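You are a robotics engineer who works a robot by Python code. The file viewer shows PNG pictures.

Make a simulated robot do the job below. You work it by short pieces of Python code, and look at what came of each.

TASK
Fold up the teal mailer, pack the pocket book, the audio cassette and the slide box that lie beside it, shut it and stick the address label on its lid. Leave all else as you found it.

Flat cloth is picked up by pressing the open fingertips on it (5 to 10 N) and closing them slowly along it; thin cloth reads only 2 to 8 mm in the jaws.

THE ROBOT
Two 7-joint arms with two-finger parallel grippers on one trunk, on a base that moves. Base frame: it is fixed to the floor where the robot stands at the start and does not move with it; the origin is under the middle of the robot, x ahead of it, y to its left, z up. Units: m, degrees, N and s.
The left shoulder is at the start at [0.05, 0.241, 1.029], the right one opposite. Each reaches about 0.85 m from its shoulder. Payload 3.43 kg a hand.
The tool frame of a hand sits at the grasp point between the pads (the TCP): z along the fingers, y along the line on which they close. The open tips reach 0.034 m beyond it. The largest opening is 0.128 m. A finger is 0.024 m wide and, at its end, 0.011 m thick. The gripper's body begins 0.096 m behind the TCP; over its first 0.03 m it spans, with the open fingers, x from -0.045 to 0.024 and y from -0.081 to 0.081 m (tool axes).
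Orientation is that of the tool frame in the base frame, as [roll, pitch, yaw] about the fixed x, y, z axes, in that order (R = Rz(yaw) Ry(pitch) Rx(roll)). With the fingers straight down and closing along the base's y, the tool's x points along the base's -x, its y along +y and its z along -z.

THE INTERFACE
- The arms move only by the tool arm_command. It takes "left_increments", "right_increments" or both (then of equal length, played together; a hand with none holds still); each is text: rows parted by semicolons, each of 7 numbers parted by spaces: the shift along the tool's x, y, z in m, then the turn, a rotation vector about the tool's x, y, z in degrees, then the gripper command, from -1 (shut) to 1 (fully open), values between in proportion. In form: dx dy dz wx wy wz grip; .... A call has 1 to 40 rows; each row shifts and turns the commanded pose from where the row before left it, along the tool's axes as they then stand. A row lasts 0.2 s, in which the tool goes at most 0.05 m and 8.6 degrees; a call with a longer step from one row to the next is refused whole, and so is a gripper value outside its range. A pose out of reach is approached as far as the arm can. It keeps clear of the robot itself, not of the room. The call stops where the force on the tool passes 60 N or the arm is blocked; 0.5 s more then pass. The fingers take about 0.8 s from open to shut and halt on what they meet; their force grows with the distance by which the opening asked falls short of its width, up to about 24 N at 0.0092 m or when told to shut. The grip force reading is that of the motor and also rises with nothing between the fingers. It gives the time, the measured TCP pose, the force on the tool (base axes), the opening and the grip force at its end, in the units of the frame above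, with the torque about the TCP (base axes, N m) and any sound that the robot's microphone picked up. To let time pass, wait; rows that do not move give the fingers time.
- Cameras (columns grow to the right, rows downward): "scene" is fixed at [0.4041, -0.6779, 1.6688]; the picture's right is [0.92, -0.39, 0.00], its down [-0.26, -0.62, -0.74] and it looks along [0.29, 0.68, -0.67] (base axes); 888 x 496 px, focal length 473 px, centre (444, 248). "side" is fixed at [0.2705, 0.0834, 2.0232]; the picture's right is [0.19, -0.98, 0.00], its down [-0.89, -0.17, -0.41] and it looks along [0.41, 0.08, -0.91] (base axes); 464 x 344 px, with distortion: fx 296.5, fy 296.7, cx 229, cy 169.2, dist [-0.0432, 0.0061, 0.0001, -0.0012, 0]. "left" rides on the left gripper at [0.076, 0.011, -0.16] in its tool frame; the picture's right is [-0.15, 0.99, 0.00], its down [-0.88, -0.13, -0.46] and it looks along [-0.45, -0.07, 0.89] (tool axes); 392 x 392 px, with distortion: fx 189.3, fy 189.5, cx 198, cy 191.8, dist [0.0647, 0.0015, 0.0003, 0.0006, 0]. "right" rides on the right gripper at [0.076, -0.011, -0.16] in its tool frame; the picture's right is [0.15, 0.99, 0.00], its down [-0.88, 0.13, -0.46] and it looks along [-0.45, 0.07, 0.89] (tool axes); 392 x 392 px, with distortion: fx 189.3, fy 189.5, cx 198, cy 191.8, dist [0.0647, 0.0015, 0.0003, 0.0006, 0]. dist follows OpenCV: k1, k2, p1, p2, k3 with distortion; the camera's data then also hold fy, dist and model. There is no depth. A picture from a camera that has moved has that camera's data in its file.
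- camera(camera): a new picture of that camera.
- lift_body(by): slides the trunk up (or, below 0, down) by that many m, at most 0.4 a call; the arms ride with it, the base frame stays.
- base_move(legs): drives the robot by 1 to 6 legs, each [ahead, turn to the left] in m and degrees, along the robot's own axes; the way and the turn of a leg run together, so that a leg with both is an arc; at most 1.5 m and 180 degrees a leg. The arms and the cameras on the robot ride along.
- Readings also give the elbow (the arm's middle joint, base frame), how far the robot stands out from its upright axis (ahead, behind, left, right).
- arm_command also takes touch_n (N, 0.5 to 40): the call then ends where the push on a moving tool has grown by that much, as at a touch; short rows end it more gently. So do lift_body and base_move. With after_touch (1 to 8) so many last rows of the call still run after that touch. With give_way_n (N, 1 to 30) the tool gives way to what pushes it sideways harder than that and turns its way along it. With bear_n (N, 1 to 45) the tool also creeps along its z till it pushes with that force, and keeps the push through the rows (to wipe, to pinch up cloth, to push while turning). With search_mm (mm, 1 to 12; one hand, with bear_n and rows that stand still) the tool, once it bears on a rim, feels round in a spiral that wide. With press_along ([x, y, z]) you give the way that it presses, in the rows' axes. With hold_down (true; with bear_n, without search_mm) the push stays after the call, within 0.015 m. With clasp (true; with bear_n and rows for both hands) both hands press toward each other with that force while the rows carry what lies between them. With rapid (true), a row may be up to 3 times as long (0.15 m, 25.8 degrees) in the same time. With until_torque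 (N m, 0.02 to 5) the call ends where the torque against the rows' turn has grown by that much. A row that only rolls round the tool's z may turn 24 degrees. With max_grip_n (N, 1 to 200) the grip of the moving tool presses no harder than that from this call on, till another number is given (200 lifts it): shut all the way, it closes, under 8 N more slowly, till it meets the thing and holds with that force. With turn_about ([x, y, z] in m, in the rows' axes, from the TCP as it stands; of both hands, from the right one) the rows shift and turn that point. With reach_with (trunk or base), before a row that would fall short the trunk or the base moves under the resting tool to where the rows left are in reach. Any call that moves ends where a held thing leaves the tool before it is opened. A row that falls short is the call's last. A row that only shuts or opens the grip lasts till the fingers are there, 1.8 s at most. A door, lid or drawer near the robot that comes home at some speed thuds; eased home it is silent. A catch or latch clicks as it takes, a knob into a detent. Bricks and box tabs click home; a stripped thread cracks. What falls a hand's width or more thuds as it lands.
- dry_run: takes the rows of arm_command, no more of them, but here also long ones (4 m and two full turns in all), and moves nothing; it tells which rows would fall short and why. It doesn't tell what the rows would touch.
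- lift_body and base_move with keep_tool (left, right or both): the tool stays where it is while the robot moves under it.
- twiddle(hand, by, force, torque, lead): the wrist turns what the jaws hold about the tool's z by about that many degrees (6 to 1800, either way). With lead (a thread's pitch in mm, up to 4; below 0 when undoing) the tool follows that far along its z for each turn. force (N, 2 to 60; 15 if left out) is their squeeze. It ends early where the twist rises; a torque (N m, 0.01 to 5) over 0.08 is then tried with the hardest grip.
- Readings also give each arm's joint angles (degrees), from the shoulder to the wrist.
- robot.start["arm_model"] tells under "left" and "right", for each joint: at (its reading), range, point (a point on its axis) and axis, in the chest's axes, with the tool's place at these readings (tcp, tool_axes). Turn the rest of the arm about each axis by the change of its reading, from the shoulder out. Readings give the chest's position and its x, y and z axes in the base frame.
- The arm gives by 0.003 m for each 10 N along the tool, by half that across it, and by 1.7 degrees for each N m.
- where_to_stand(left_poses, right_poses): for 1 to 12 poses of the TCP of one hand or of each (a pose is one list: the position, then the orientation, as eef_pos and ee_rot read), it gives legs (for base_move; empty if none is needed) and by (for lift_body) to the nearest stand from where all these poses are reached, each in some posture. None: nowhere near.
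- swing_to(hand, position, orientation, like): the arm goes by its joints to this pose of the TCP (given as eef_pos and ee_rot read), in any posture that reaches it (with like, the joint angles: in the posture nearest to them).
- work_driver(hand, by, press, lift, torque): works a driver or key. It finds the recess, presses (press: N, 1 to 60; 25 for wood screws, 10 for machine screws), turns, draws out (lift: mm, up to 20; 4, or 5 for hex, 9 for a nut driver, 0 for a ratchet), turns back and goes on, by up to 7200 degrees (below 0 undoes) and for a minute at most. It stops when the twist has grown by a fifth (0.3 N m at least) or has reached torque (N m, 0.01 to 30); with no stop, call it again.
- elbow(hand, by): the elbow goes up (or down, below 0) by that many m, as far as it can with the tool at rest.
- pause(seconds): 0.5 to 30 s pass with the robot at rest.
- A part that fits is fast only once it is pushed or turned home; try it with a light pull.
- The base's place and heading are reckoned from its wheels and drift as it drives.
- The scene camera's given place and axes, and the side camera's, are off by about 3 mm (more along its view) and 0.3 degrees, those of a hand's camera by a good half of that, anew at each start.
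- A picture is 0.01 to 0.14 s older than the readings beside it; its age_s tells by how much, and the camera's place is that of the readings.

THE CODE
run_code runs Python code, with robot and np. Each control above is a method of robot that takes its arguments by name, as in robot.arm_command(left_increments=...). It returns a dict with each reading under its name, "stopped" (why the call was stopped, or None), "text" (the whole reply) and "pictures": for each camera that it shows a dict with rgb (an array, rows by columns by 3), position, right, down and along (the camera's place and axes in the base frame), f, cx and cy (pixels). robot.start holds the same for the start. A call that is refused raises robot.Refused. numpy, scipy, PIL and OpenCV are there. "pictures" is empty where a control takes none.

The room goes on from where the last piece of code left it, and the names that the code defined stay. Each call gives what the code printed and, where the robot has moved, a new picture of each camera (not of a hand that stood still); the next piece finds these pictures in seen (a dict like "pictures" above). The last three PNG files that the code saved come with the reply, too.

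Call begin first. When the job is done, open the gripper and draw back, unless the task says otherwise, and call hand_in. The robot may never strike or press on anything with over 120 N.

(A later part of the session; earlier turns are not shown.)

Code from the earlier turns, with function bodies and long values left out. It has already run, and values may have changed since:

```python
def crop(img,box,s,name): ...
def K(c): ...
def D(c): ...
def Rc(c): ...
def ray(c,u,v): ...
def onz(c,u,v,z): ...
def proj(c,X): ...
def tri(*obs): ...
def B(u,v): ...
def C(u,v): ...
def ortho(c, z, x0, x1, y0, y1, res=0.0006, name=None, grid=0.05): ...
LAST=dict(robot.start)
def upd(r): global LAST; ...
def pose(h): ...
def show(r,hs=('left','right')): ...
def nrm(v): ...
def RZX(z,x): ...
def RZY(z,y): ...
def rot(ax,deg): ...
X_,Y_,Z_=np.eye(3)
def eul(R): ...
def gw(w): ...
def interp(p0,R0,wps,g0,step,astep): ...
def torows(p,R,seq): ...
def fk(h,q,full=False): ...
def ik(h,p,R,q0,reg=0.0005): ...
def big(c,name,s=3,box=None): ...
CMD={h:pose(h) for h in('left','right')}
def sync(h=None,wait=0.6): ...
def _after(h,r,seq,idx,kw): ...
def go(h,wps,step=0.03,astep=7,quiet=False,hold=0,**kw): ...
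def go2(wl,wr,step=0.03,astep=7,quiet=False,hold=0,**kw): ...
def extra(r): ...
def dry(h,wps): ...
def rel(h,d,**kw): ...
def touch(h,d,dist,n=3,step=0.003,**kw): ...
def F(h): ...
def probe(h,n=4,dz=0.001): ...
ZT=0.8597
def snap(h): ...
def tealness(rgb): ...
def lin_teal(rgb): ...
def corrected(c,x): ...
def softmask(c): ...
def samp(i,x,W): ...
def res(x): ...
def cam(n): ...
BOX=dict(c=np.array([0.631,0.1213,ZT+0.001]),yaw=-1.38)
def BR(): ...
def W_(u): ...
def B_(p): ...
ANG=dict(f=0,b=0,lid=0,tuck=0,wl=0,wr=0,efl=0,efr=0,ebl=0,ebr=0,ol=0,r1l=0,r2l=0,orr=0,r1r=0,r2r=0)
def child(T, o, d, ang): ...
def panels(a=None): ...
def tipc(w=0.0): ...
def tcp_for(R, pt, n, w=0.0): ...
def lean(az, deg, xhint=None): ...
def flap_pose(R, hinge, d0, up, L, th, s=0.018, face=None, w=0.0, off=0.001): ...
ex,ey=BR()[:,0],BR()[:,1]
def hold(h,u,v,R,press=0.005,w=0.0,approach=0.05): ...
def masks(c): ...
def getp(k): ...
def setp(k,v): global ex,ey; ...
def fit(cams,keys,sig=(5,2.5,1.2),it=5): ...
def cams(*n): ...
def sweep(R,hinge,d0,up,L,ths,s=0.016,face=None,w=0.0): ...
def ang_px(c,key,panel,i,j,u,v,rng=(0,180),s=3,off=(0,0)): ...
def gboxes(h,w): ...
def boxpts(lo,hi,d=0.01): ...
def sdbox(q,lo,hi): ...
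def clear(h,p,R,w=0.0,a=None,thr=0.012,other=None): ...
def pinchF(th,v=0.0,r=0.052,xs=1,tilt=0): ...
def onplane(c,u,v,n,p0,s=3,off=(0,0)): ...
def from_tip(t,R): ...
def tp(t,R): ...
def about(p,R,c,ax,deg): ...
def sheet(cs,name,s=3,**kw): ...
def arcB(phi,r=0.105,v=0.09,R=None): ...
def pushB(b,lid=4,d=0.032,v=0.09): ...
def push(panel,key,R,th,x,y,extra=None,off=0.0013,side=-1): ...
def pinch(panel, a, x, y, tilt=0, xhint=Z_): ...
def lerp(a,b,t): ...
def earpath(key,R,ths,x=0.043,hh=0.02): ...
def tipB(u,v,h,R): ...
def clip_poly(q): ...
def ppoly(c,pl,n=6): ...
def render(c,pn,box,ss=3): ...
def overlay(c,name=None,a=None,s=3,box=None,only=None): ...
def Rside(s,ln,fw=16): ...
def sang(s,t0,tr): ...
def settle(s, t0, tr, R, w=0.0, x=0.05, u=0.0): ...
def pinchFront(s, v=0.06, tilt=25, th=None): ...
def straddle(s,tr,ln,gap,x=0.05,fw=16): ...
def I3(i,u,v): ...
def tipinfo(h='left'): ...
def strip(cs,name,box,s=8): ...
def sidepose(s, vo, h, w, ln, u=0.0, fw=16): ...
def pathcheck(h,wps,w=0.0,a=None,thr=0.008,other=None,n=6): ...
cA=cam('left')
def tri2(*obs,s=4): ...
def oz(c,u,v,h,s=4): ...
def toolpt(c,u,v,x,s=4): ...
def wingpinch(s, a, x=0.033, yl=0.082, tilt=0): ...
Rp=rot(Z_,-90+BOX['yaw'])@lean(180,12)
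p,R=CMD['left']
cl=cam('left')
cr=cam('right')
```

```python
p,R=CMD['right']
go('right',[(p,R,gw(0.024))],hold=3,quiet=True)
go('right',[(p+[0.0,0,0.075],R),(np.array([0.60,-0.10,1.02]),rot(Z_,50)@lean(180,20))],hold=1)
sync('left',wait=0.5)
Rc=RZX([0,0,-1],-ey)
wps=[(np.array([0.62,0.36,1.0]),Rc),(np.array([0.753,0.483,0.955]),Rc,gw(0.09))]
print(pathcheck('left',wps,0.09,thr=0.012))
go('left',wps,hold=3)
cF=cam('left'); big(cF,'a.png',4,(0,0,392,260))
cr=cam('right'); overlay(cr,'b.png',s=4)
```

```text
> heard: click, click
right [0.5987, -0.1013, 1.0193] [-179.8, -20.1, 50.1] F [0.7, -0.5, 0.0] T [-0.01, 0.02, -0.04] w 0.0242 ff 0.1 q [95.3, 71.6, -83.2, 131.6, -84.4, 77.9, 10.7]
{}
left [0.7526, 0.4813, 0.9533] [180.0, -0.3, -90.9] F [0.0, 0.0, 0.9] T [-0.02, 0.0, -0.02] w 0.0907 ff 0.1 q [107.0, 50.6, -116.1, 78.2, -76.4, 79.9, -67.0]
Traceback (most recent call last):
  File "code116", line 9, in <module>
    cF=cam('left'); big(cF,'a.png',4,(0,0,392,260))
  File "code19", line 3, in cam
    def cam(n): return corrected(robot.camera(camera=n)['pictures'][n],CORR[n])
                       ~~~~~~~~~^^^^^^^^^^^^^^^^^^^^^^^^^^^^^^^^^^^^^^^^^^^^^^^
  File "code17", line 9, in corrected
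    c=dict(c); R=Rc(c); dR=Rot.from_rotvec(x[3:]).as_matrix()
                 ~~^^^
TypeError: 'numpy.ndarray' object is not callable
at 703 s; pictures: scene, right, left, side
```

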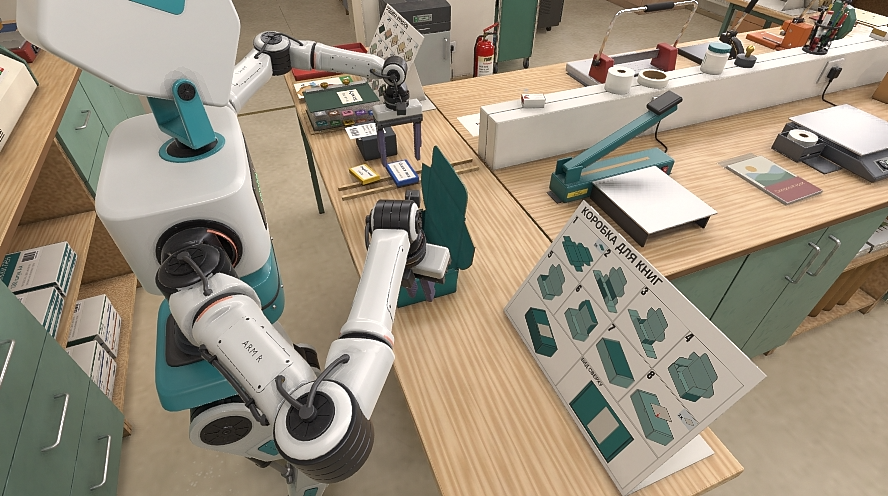

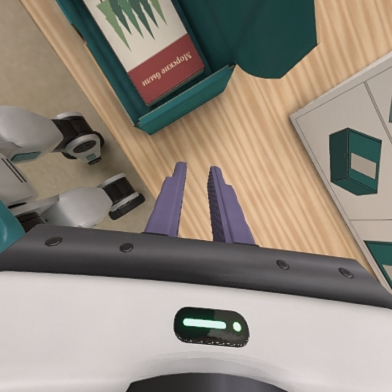

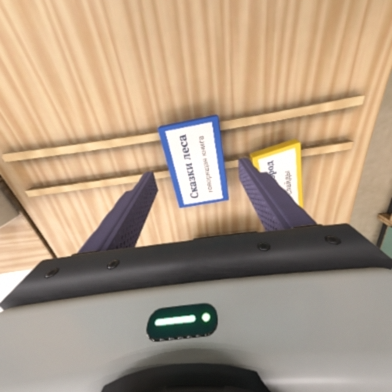

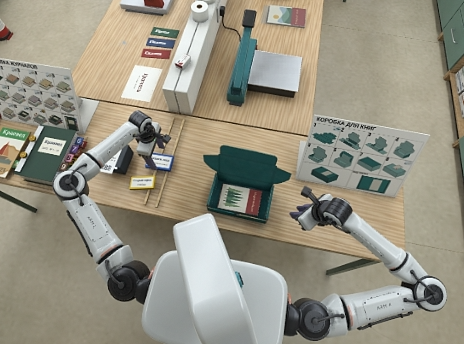

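```python
Rcas=Rc
def Rc(c): return np.array([c['right'],c['down'],c['along']],float)
cF=cam('left'); big(cF,'a.png',6,(120,80,330,240))
cr=cam('right'); overlay(cr,'b.png',s=6,box=(40,0,330,160))
big(cam('side'),'c.png',10,(195,140,300,230))
```

```text
at 703 s; pictures: a.png, b.png, c.png
```

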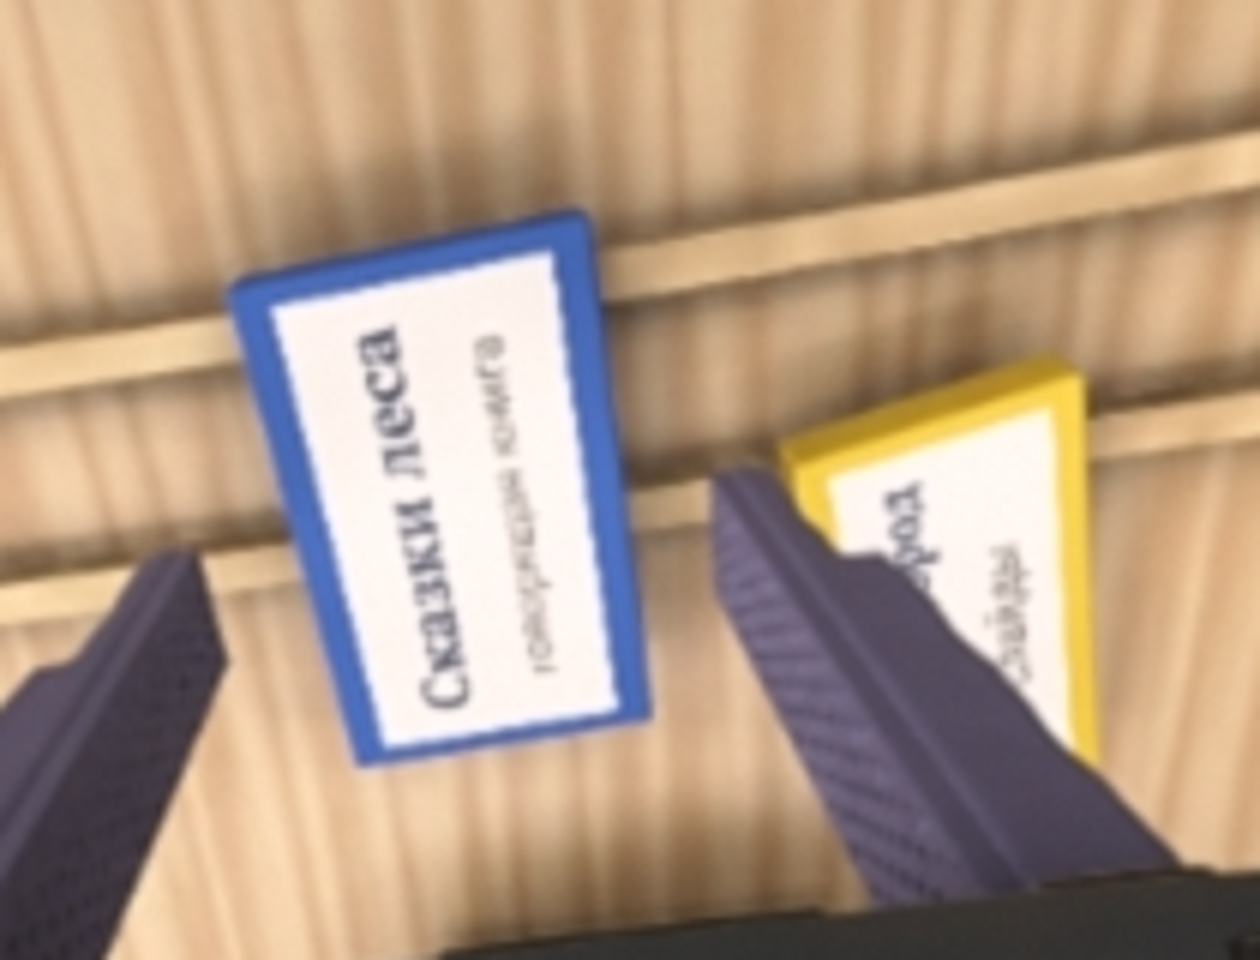

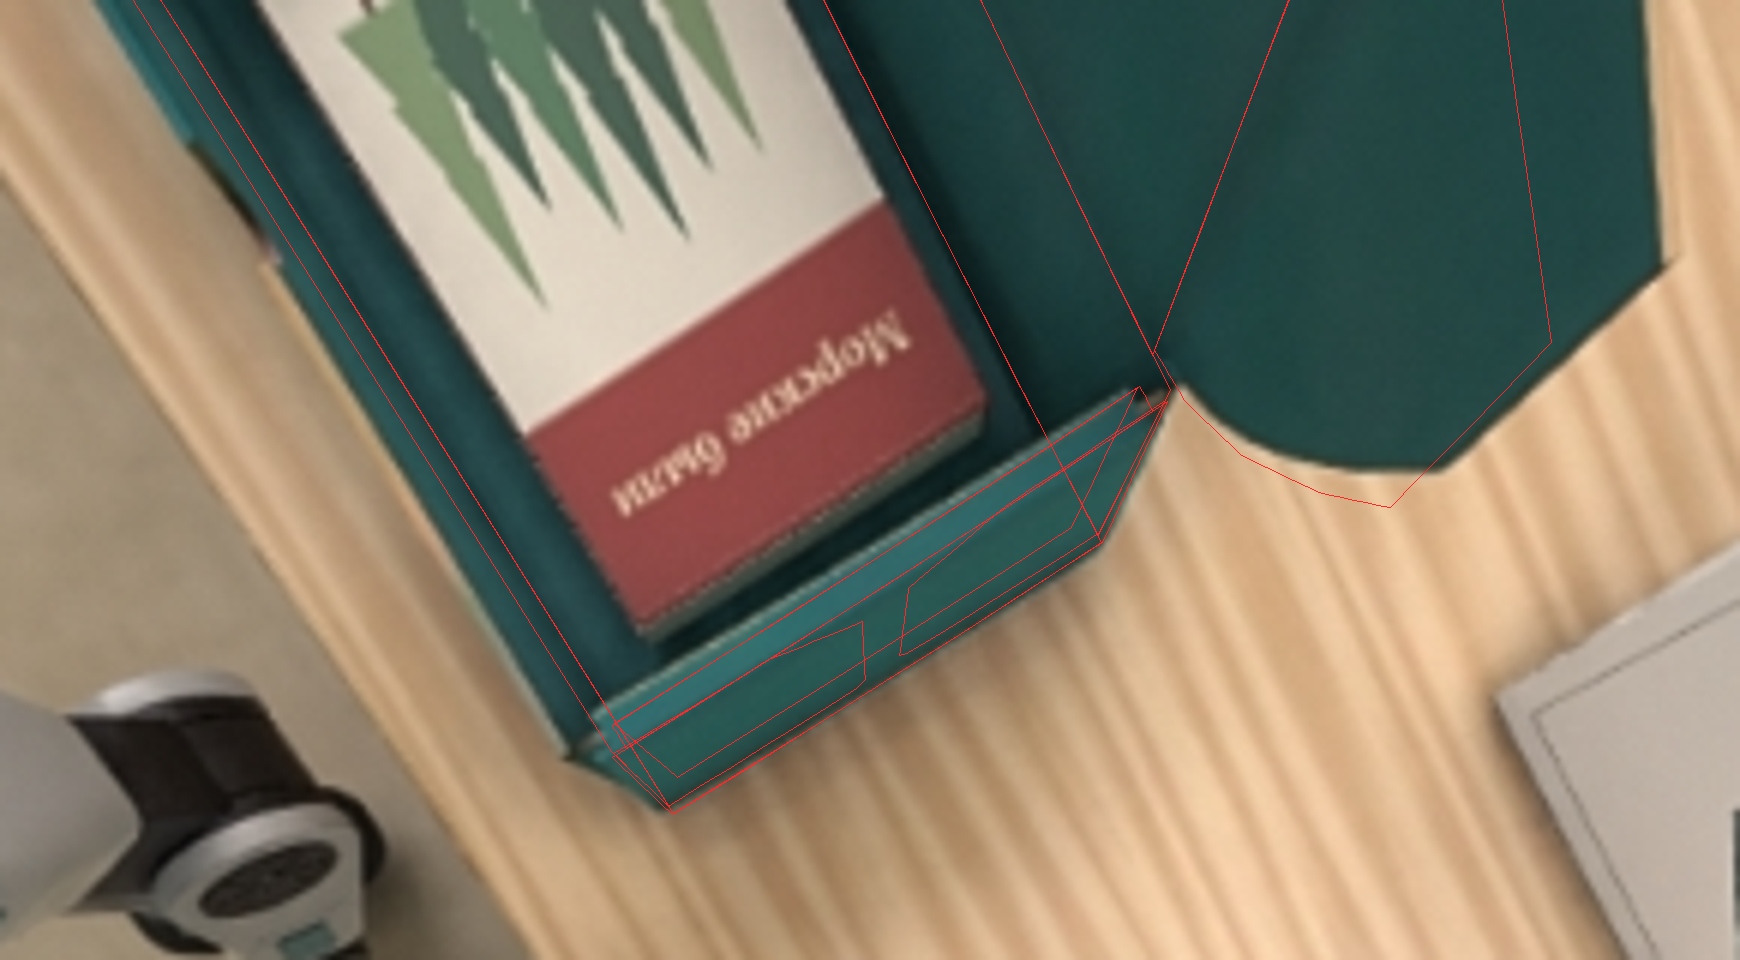

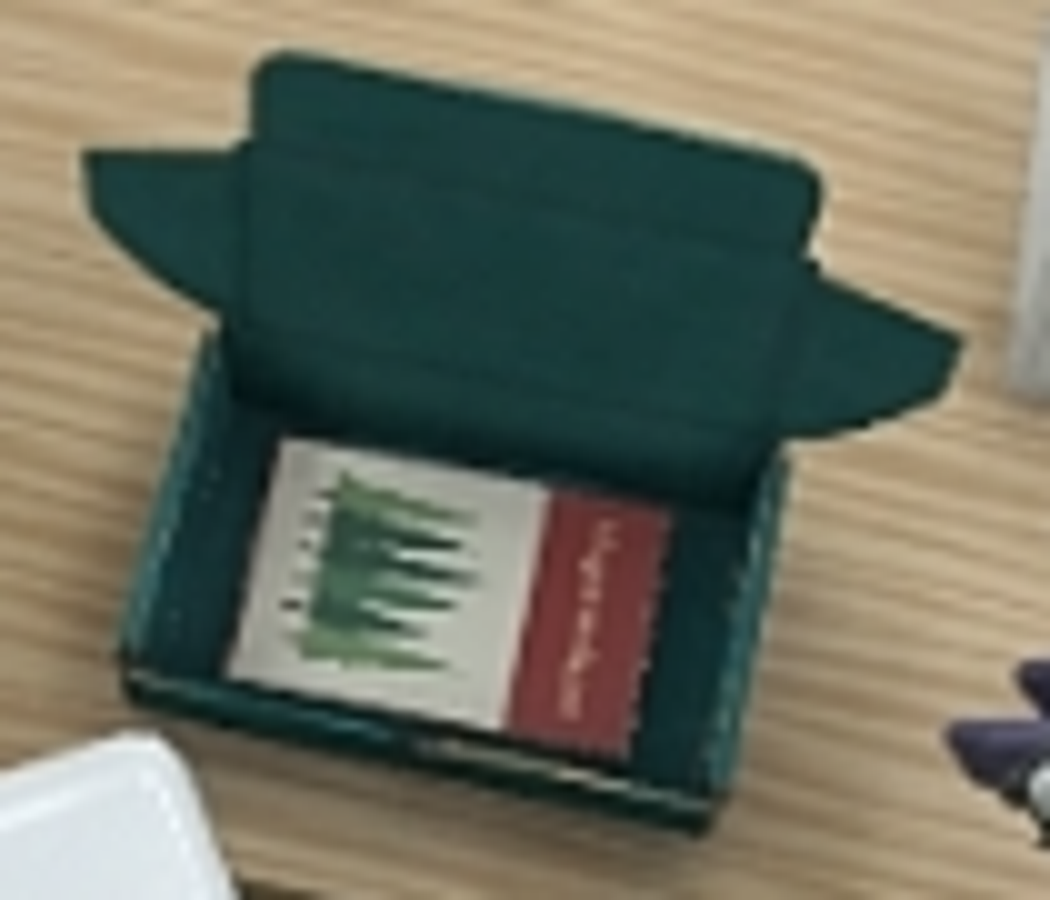

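```python
def ozb(c,u,v,h,s,off): return onz(c,u/s-0.5+off[0],v/s-0.5+off[1],ZT+h)
C=np.array([ozb(cF,*q,0.027,6,(120,80)) for q in [(229,293),(590,228),(651,719),(359,769)]]); print(C.round(4),C.mean(0))
e=(C[3]-C[0]+C[2]-C[1])/2; yawc=np.degrees(np.arctan2(-e[0],e[1])); print(yawc,np.linalg.norm(e))
print('lab',tri2((cA,578,104),(cF,(382/6+120)*4,(749/6+80)*4)),tri2((cA,958,268),(cF,(553/6+120)*4,(250/6+80)*4)))
print('slide lab',tri2((cA,804,483),(cF,(826/6+120)*4,(476/6+80)*4)),tri2((cA,843,607),(cF,(1051/6+120)*4,(406/6+80)*4)))
print('slide corner',tri2((cA,860,621),(cF,(1086/6+120)*4,(378/6+80)*4)))
Rk=rot(Z_,yawc)@Rcas; cc=C.mean(0)
pk,_=tp([cc[0],cc[1],ZT+0.0150],Rk)
sync('left',wait=0)
go('left',[(pk+[0,0,0.025],Rk,gw(0.086))],hold=2,quiet=True)
go('left',[(pk,Rk)],step=0.005,hold=3)
big(cam('left'),'a.png',4,(0,0,392,260))
```

```text
[[0.7879 0.4308 0.8867]
 [0.7193 0.4305 0.8867]
 [0.7174 0.5356 0.8867]
 [0.7855 0.538  0.8867]] [0.7525 0.4837 0.8867]
1.1720713609574762 0.10614322349822794
lab [0.7789 0.5334 0.0269 0.0004] [0.7266 0.4331 0.0275 0.0001]
slide lab [0.6766 0.4859 0.0243 0.0001] [0.6349 0.4781 0.0276 0.0002]
slide corner [0.6298 0.473  0.0298 0.    ]
left [0.7525, 0.4834, 0.9092] [180.0, 0.1, -90.0] F [0.0, 0.7, 0.4] T [0.01, 0.0, 0.01] w 0.0864 ff 0.0 q [102.1, 50.0, -116.8, 77.5, -78.5, 74.9, -65.8]
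at 706 s; pictures: scene, left, side, a.png
```

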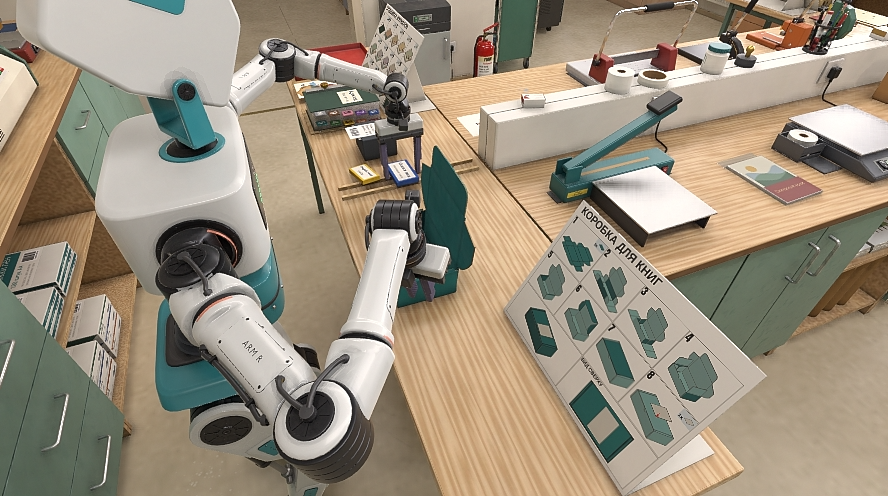

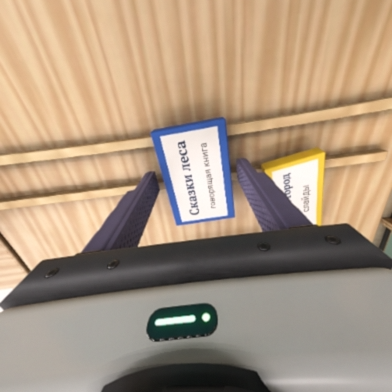

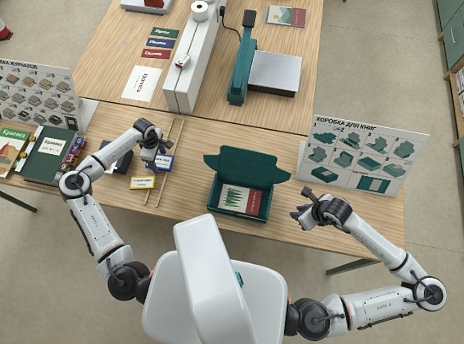

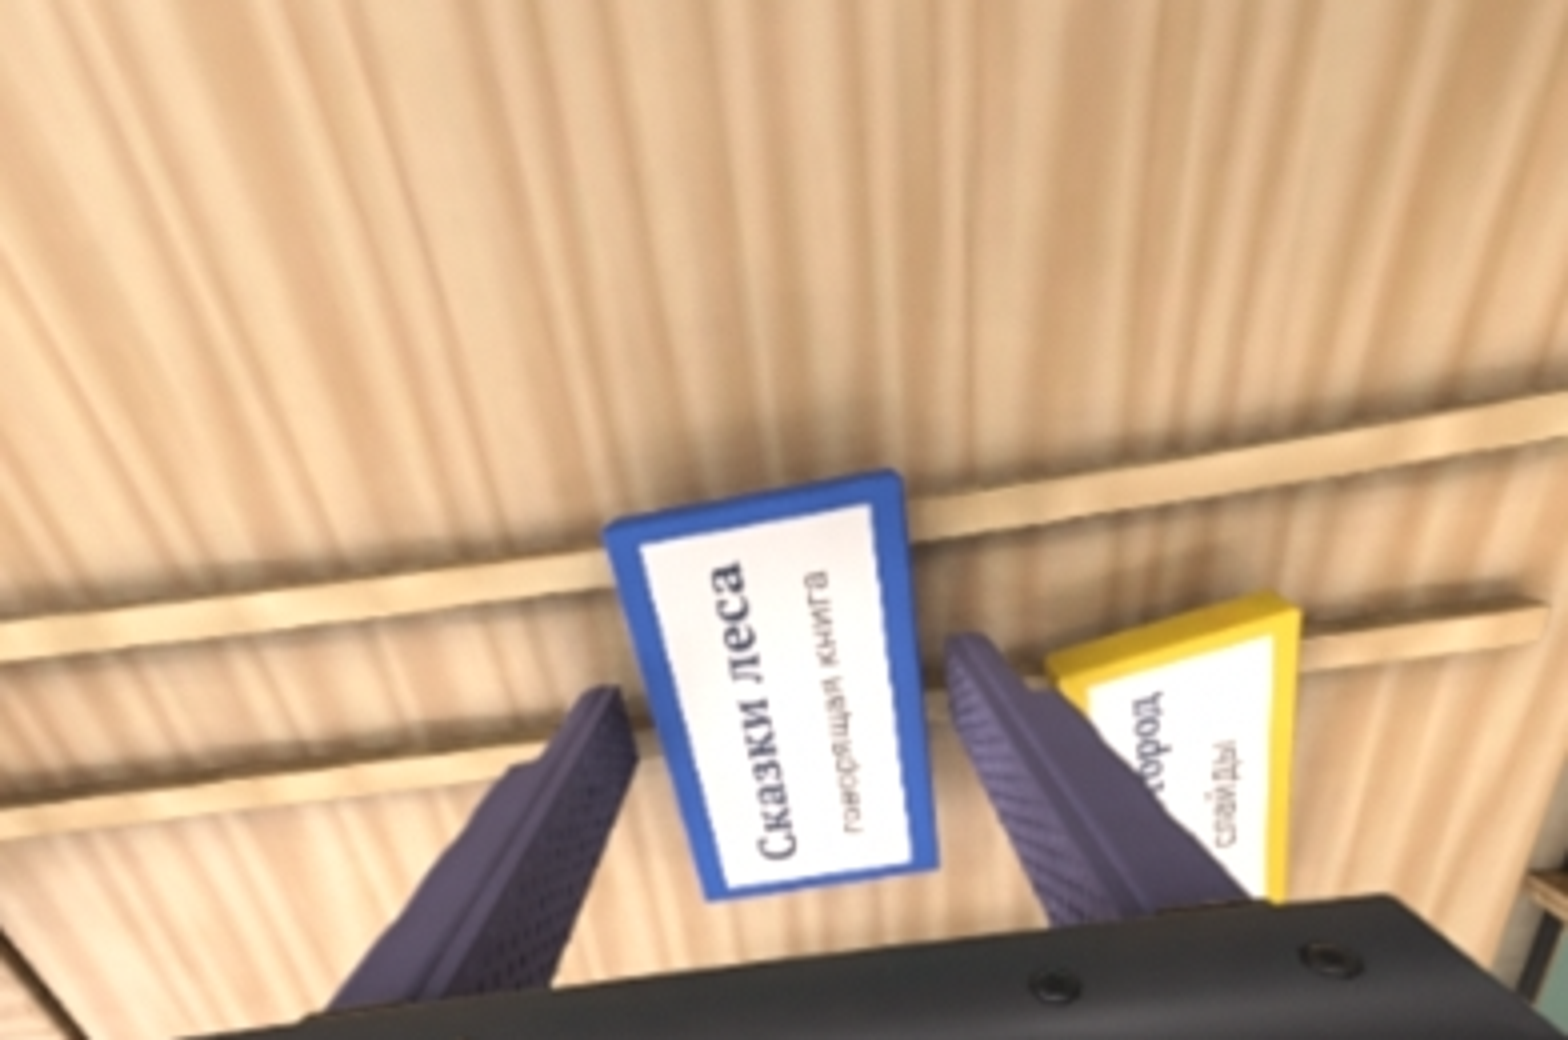

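```python
go('left',[(pk,Rk,gw(0.076))],hold=2,quiet=True); go('left',[(pk,Rk,-1)],hold=3)
rel('left',[0,0,0.02],step=0.007,quiet=True)
ANG.update(f=83,b=85,lid=-3)
fit([cam('right'),cam('scene'),cam('side')],['x','y','yaw','f','b','lid'])
Rq=rot(Z_,BOX['yaw'])@RZX([0,0,-1],-ex)
wps=[(np.array([0.74,0.47,0.995]),Rk),(np.array([0.63,0.36,0.995]),rot(Z_,-45)@Rcas),tipB(-0.015,0.17,0.10,Rq),tipB(0.0,-0.037,0.095,Rq)]
print(pathcheck('left',wps,0.07,thr=0.02,other=(*CMD['right'],0.024))); dry('left',wps)
```

```text
left [0.7525, 0.4834, 0.9092] [180.0, 0.1, -89.9] F [-0.3, 0.2, -0.4] T [0.03, -0.01, 0.01] w 0.0694 ff 24.0 q [102.1, 50.0, -116.8, 77.5, -78.5, 74.9, -65.8]
fit {'x': (653.7, 0.3), 'y': (115.0, 0.2), 'yaw': (-2.3, 0.1), 'f': (83.3, 0.3), 'b': (84.5, 0.2), 'lid': (0.1, 0.3)} res 3000
{}
DRY left 8 every row is in reach
at 710 s; pictures: scene, left, side
```

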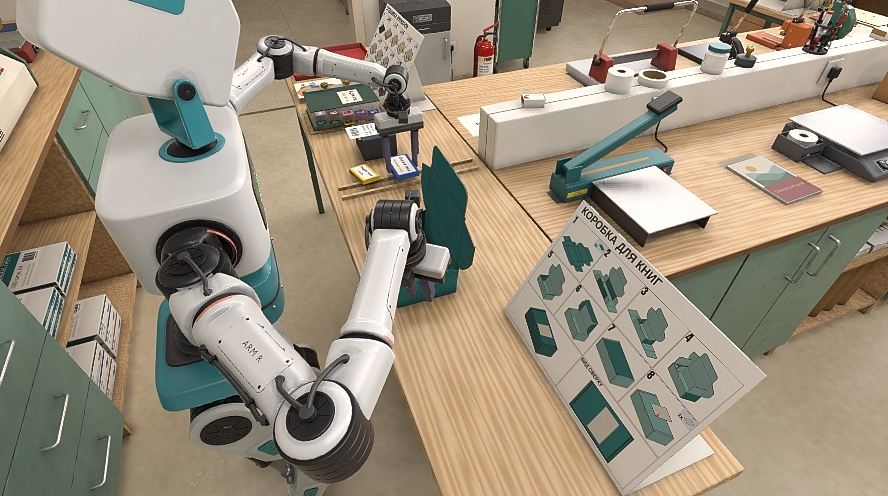

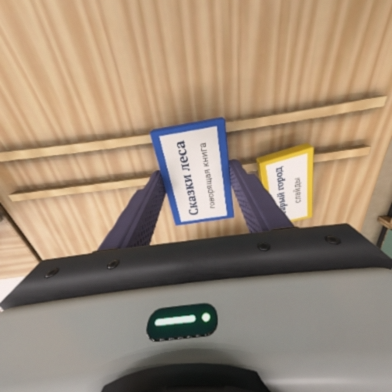

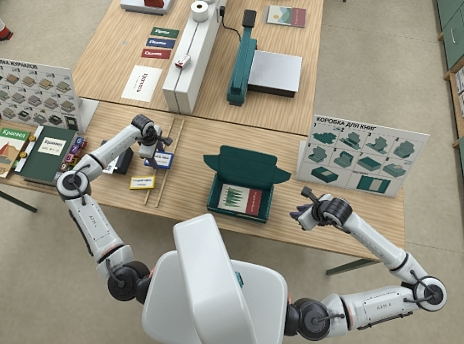

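```python
rel('right',[0,-0.04,0],quiet=True)
go('left',wps,step=0.025,astep=7,hold=3)
cl=cam('left'); overlay(cl,'a.png',s=4)
```

```text
left [0.6513, 0.078, 0.9887] [180.0, 0.1, 175.3] F [0.2, 0.1, -0.1] T [-0.01, 0.0, -0.02] w 0.0694 ff 24.1 q [106.3, 4.9, -102.3, 85.4, -72.9, 81.0, -107.3]
at 717 s; pictures: scene, right, left, side, a.png
```

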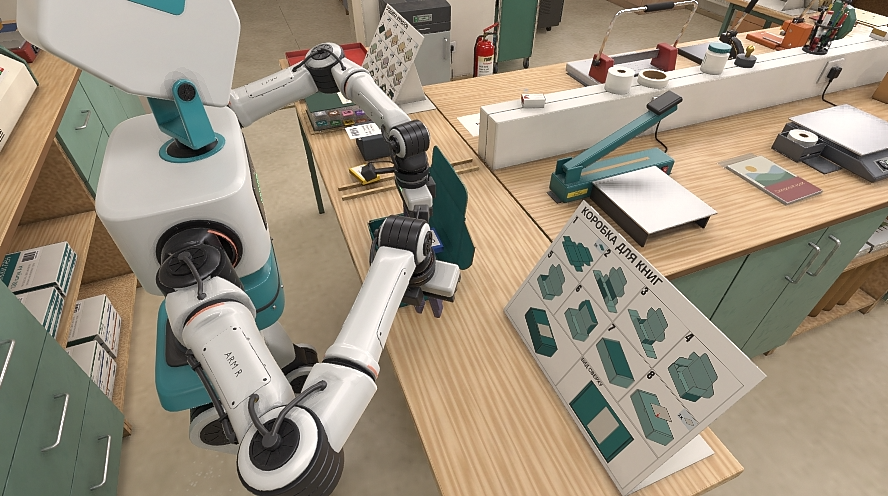

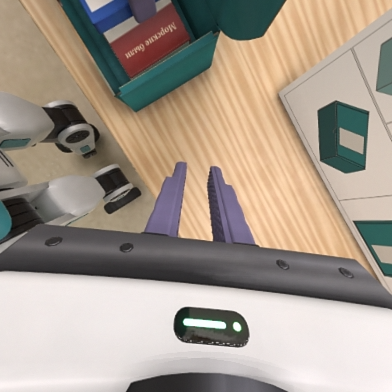

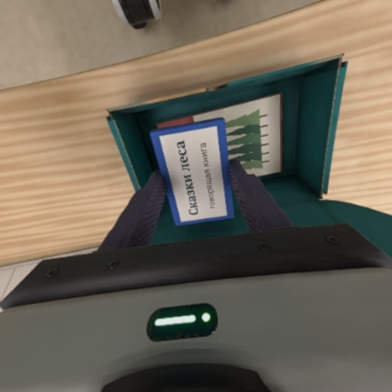

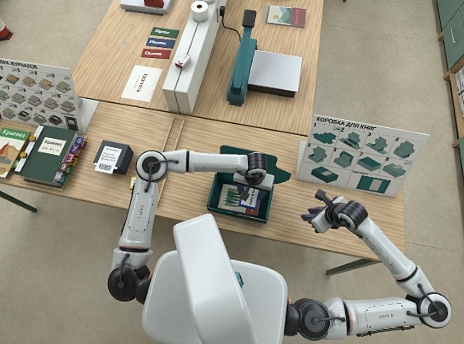

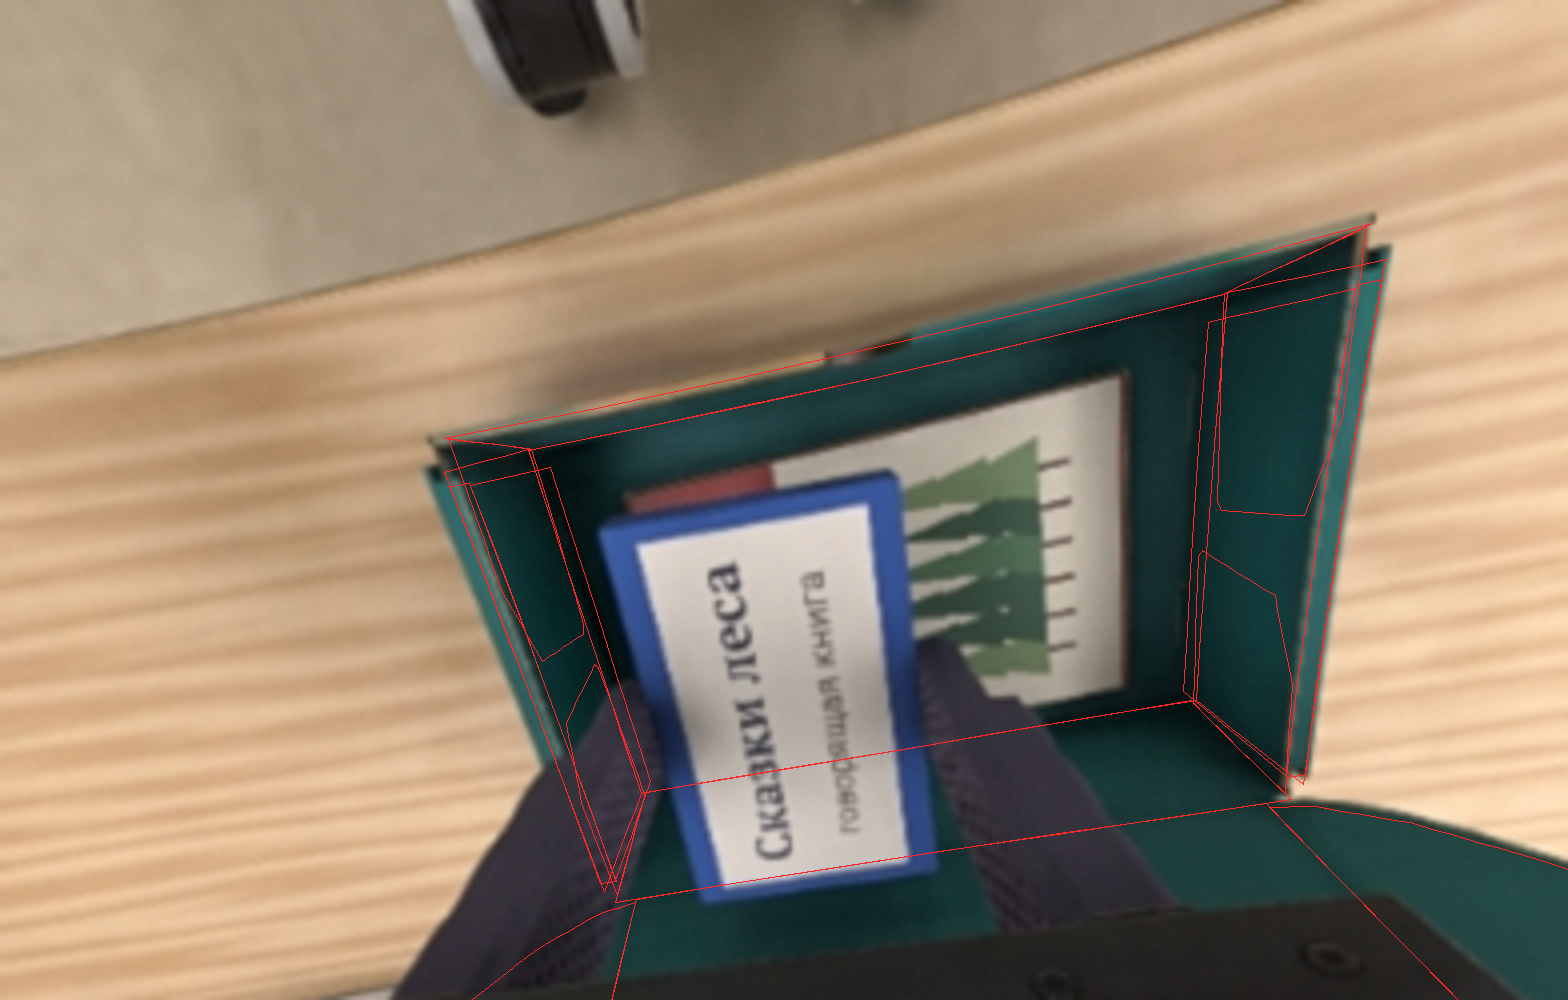

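```python
sync('left',wait=0.6); show(LAST,('left',))
cl=cam('left'); fit([cl,cam('right')],['x','y','yaw','f','b'])
Rq=rot(Z_,BOX['yaw'])@RZX([0,0,-1],-ex)
go('left',[tipB(0.006,-0.036,0.085,Rq)],hold=3)
go('left',[tipB(0.006,-0.036,0.028,Rq)],step=0.008,hold=2); tipinfo()
r=go('left',[tipB(0.006,-0.036,0.012,Rq)],step=0.0015,touch_n=3,hold=1); tipinfo()
cl=cam('left'); overlay(cl,'a.png',s=4,only=['floor','f','b'])
```

```text
left [0.6513, 0.0783, 0.9887] [179.9, 0.1, 175.3] F [-0.8, -1.2, -0.5] T [0.0, -0.03, 0.01] w 0.0694 ff 23.9 q [106.3, 4.9, -102.3, 85.4, -72.9, 81.0, -107.3]
heard click, click
fit {'x': (652.7, 0.3), 'y': (114.1, 0.1), 'yaw': (-1.8, 0.1), 'f': (83.8, 0.3), 'b': (84.1, 0.3)} res 4177
left [0.6579, 0.0784, 0.9771] [179.8, 0.1, 176.2] F [0.6, -0.5, -1.0] T [-0.01, -0.01, 0.04] w 0.0694 ff 24.3 q [105.1, 4.4, -103.0, 83.9, -73.6, 80.3, -107.3]
left [0.6577, 0.0775, 0.9235] [179.8, 0.1, 176.3] F [0.5, 0.1, -0.2] T [0.0, 0.04, -0.01] w 0.0694 ff 23.8 q [100.1, 3.5, -107.4, 84.2, -77.9, 74.7, -106.1]
w 0.0694 tips [ 7.4 -1.6 28.9] [  5.  -70.9  28.7] F [0.5, 0.1, -0.2] T [0.0, 0.04, -0.01] ff 23.8
left [0.658, 0.0765, 0.914] [179.9, 0.2, 176.2] F [0.2, -0.9, 0.1] T [-0.03, -0.07, 0.0] w 0.0694 ff 23.8 q [99.2, 3.3, -107.9, 84.1, -78.8, 73.9, -105.9]
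STOPPED stopped in row 9 (left hand): the force on the tool changed by as much as was asked; the commanded pose now lies on the row's line, as far along as the tool got
w 0.0694 tips [ 7.8 -2.6 19.4] [  5.4 -72.   19.2] F [0.2, -0.9, 0.1] T [-0.03, -0.07, 0.0] ff 23.8
at 722 s; pictures: scene, left, side, a.png
```

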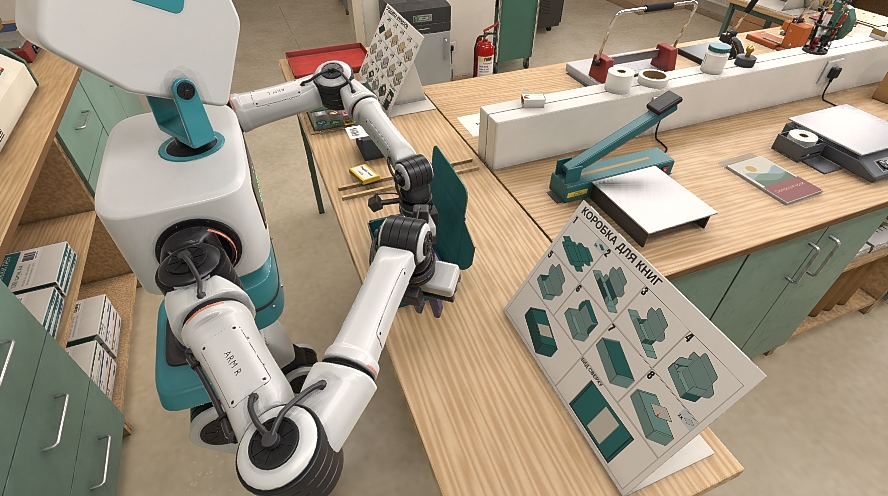

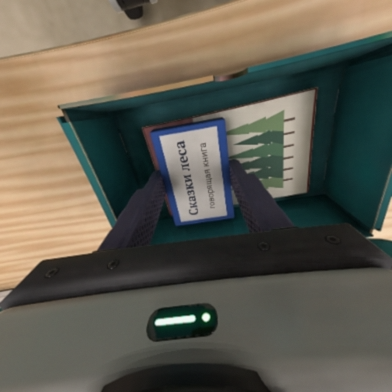

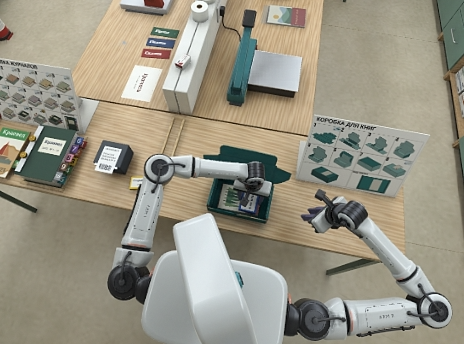

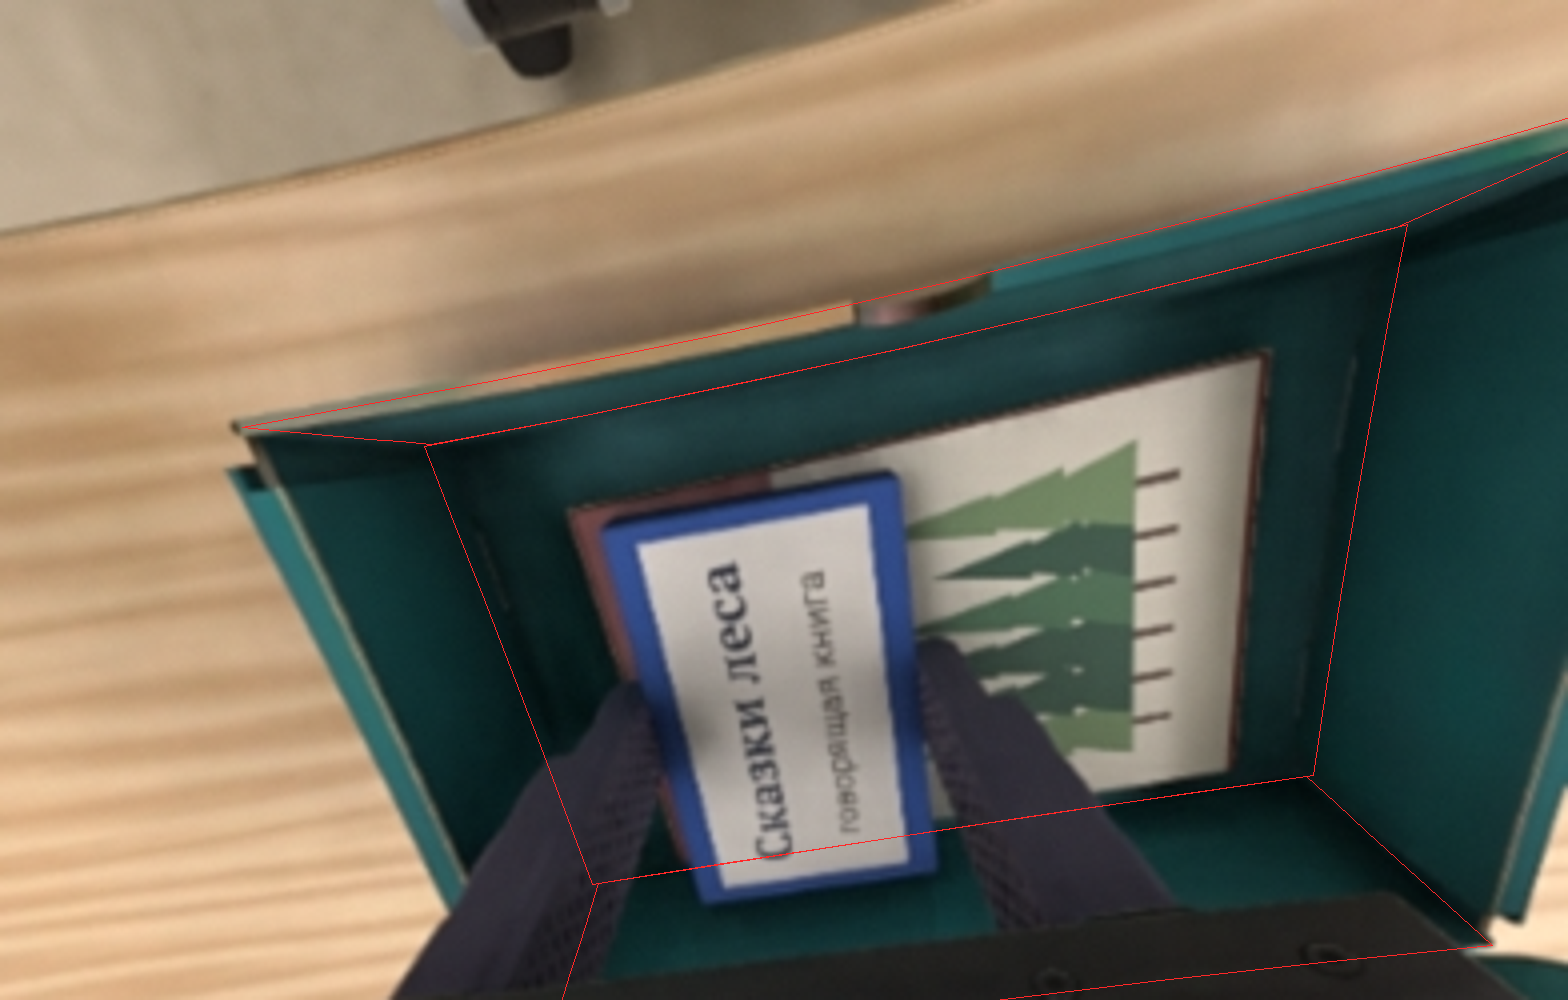

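```python
LAST.pop('heard',None)
p,R=CMD['left']
go('left',[(p,R,gw(0.08))],hold=4,quiet=True)
go('left',[(p+[0,0,0.03],R)],step=0.008,quiet=True)
go('left',[(p+[-0.005,0,0.085],R)],hold=2,quiet=True)
c0=cam('left'); overlay(c0,'b.png',s=4,only=['floor','f','b'])
Rs=rot(Z_,9)@Rcas
wps=[tipB(-0.015,0.17,0.10,Rq),(np.array([0.63,0.36,0.995]),rot(Z_,-45)@Rcas),(np.array([0.645,0.50,0.965]),Rs,gw(0.08))]
print(pathcheck('left',wps,0.08,thr=0.02))
go('left',wps,hold=3)
cG=cam('left'); big(cG,'a.png',6,(110,80,320,250))
```

```text
{}
left [0.6425, 0.5014, 0.9637] [179.7, -0.3, -82.1] F [0.2, 0.4, 0.3] T [0.01, -0.03, -0.01] w 0.0804 ff 0.1 q [114.1, 71.2, -115.2, 105.1, -82.8, 85.9, -50.0]
at 731 s; pictures: scene, left, side, b.png, a.png
```

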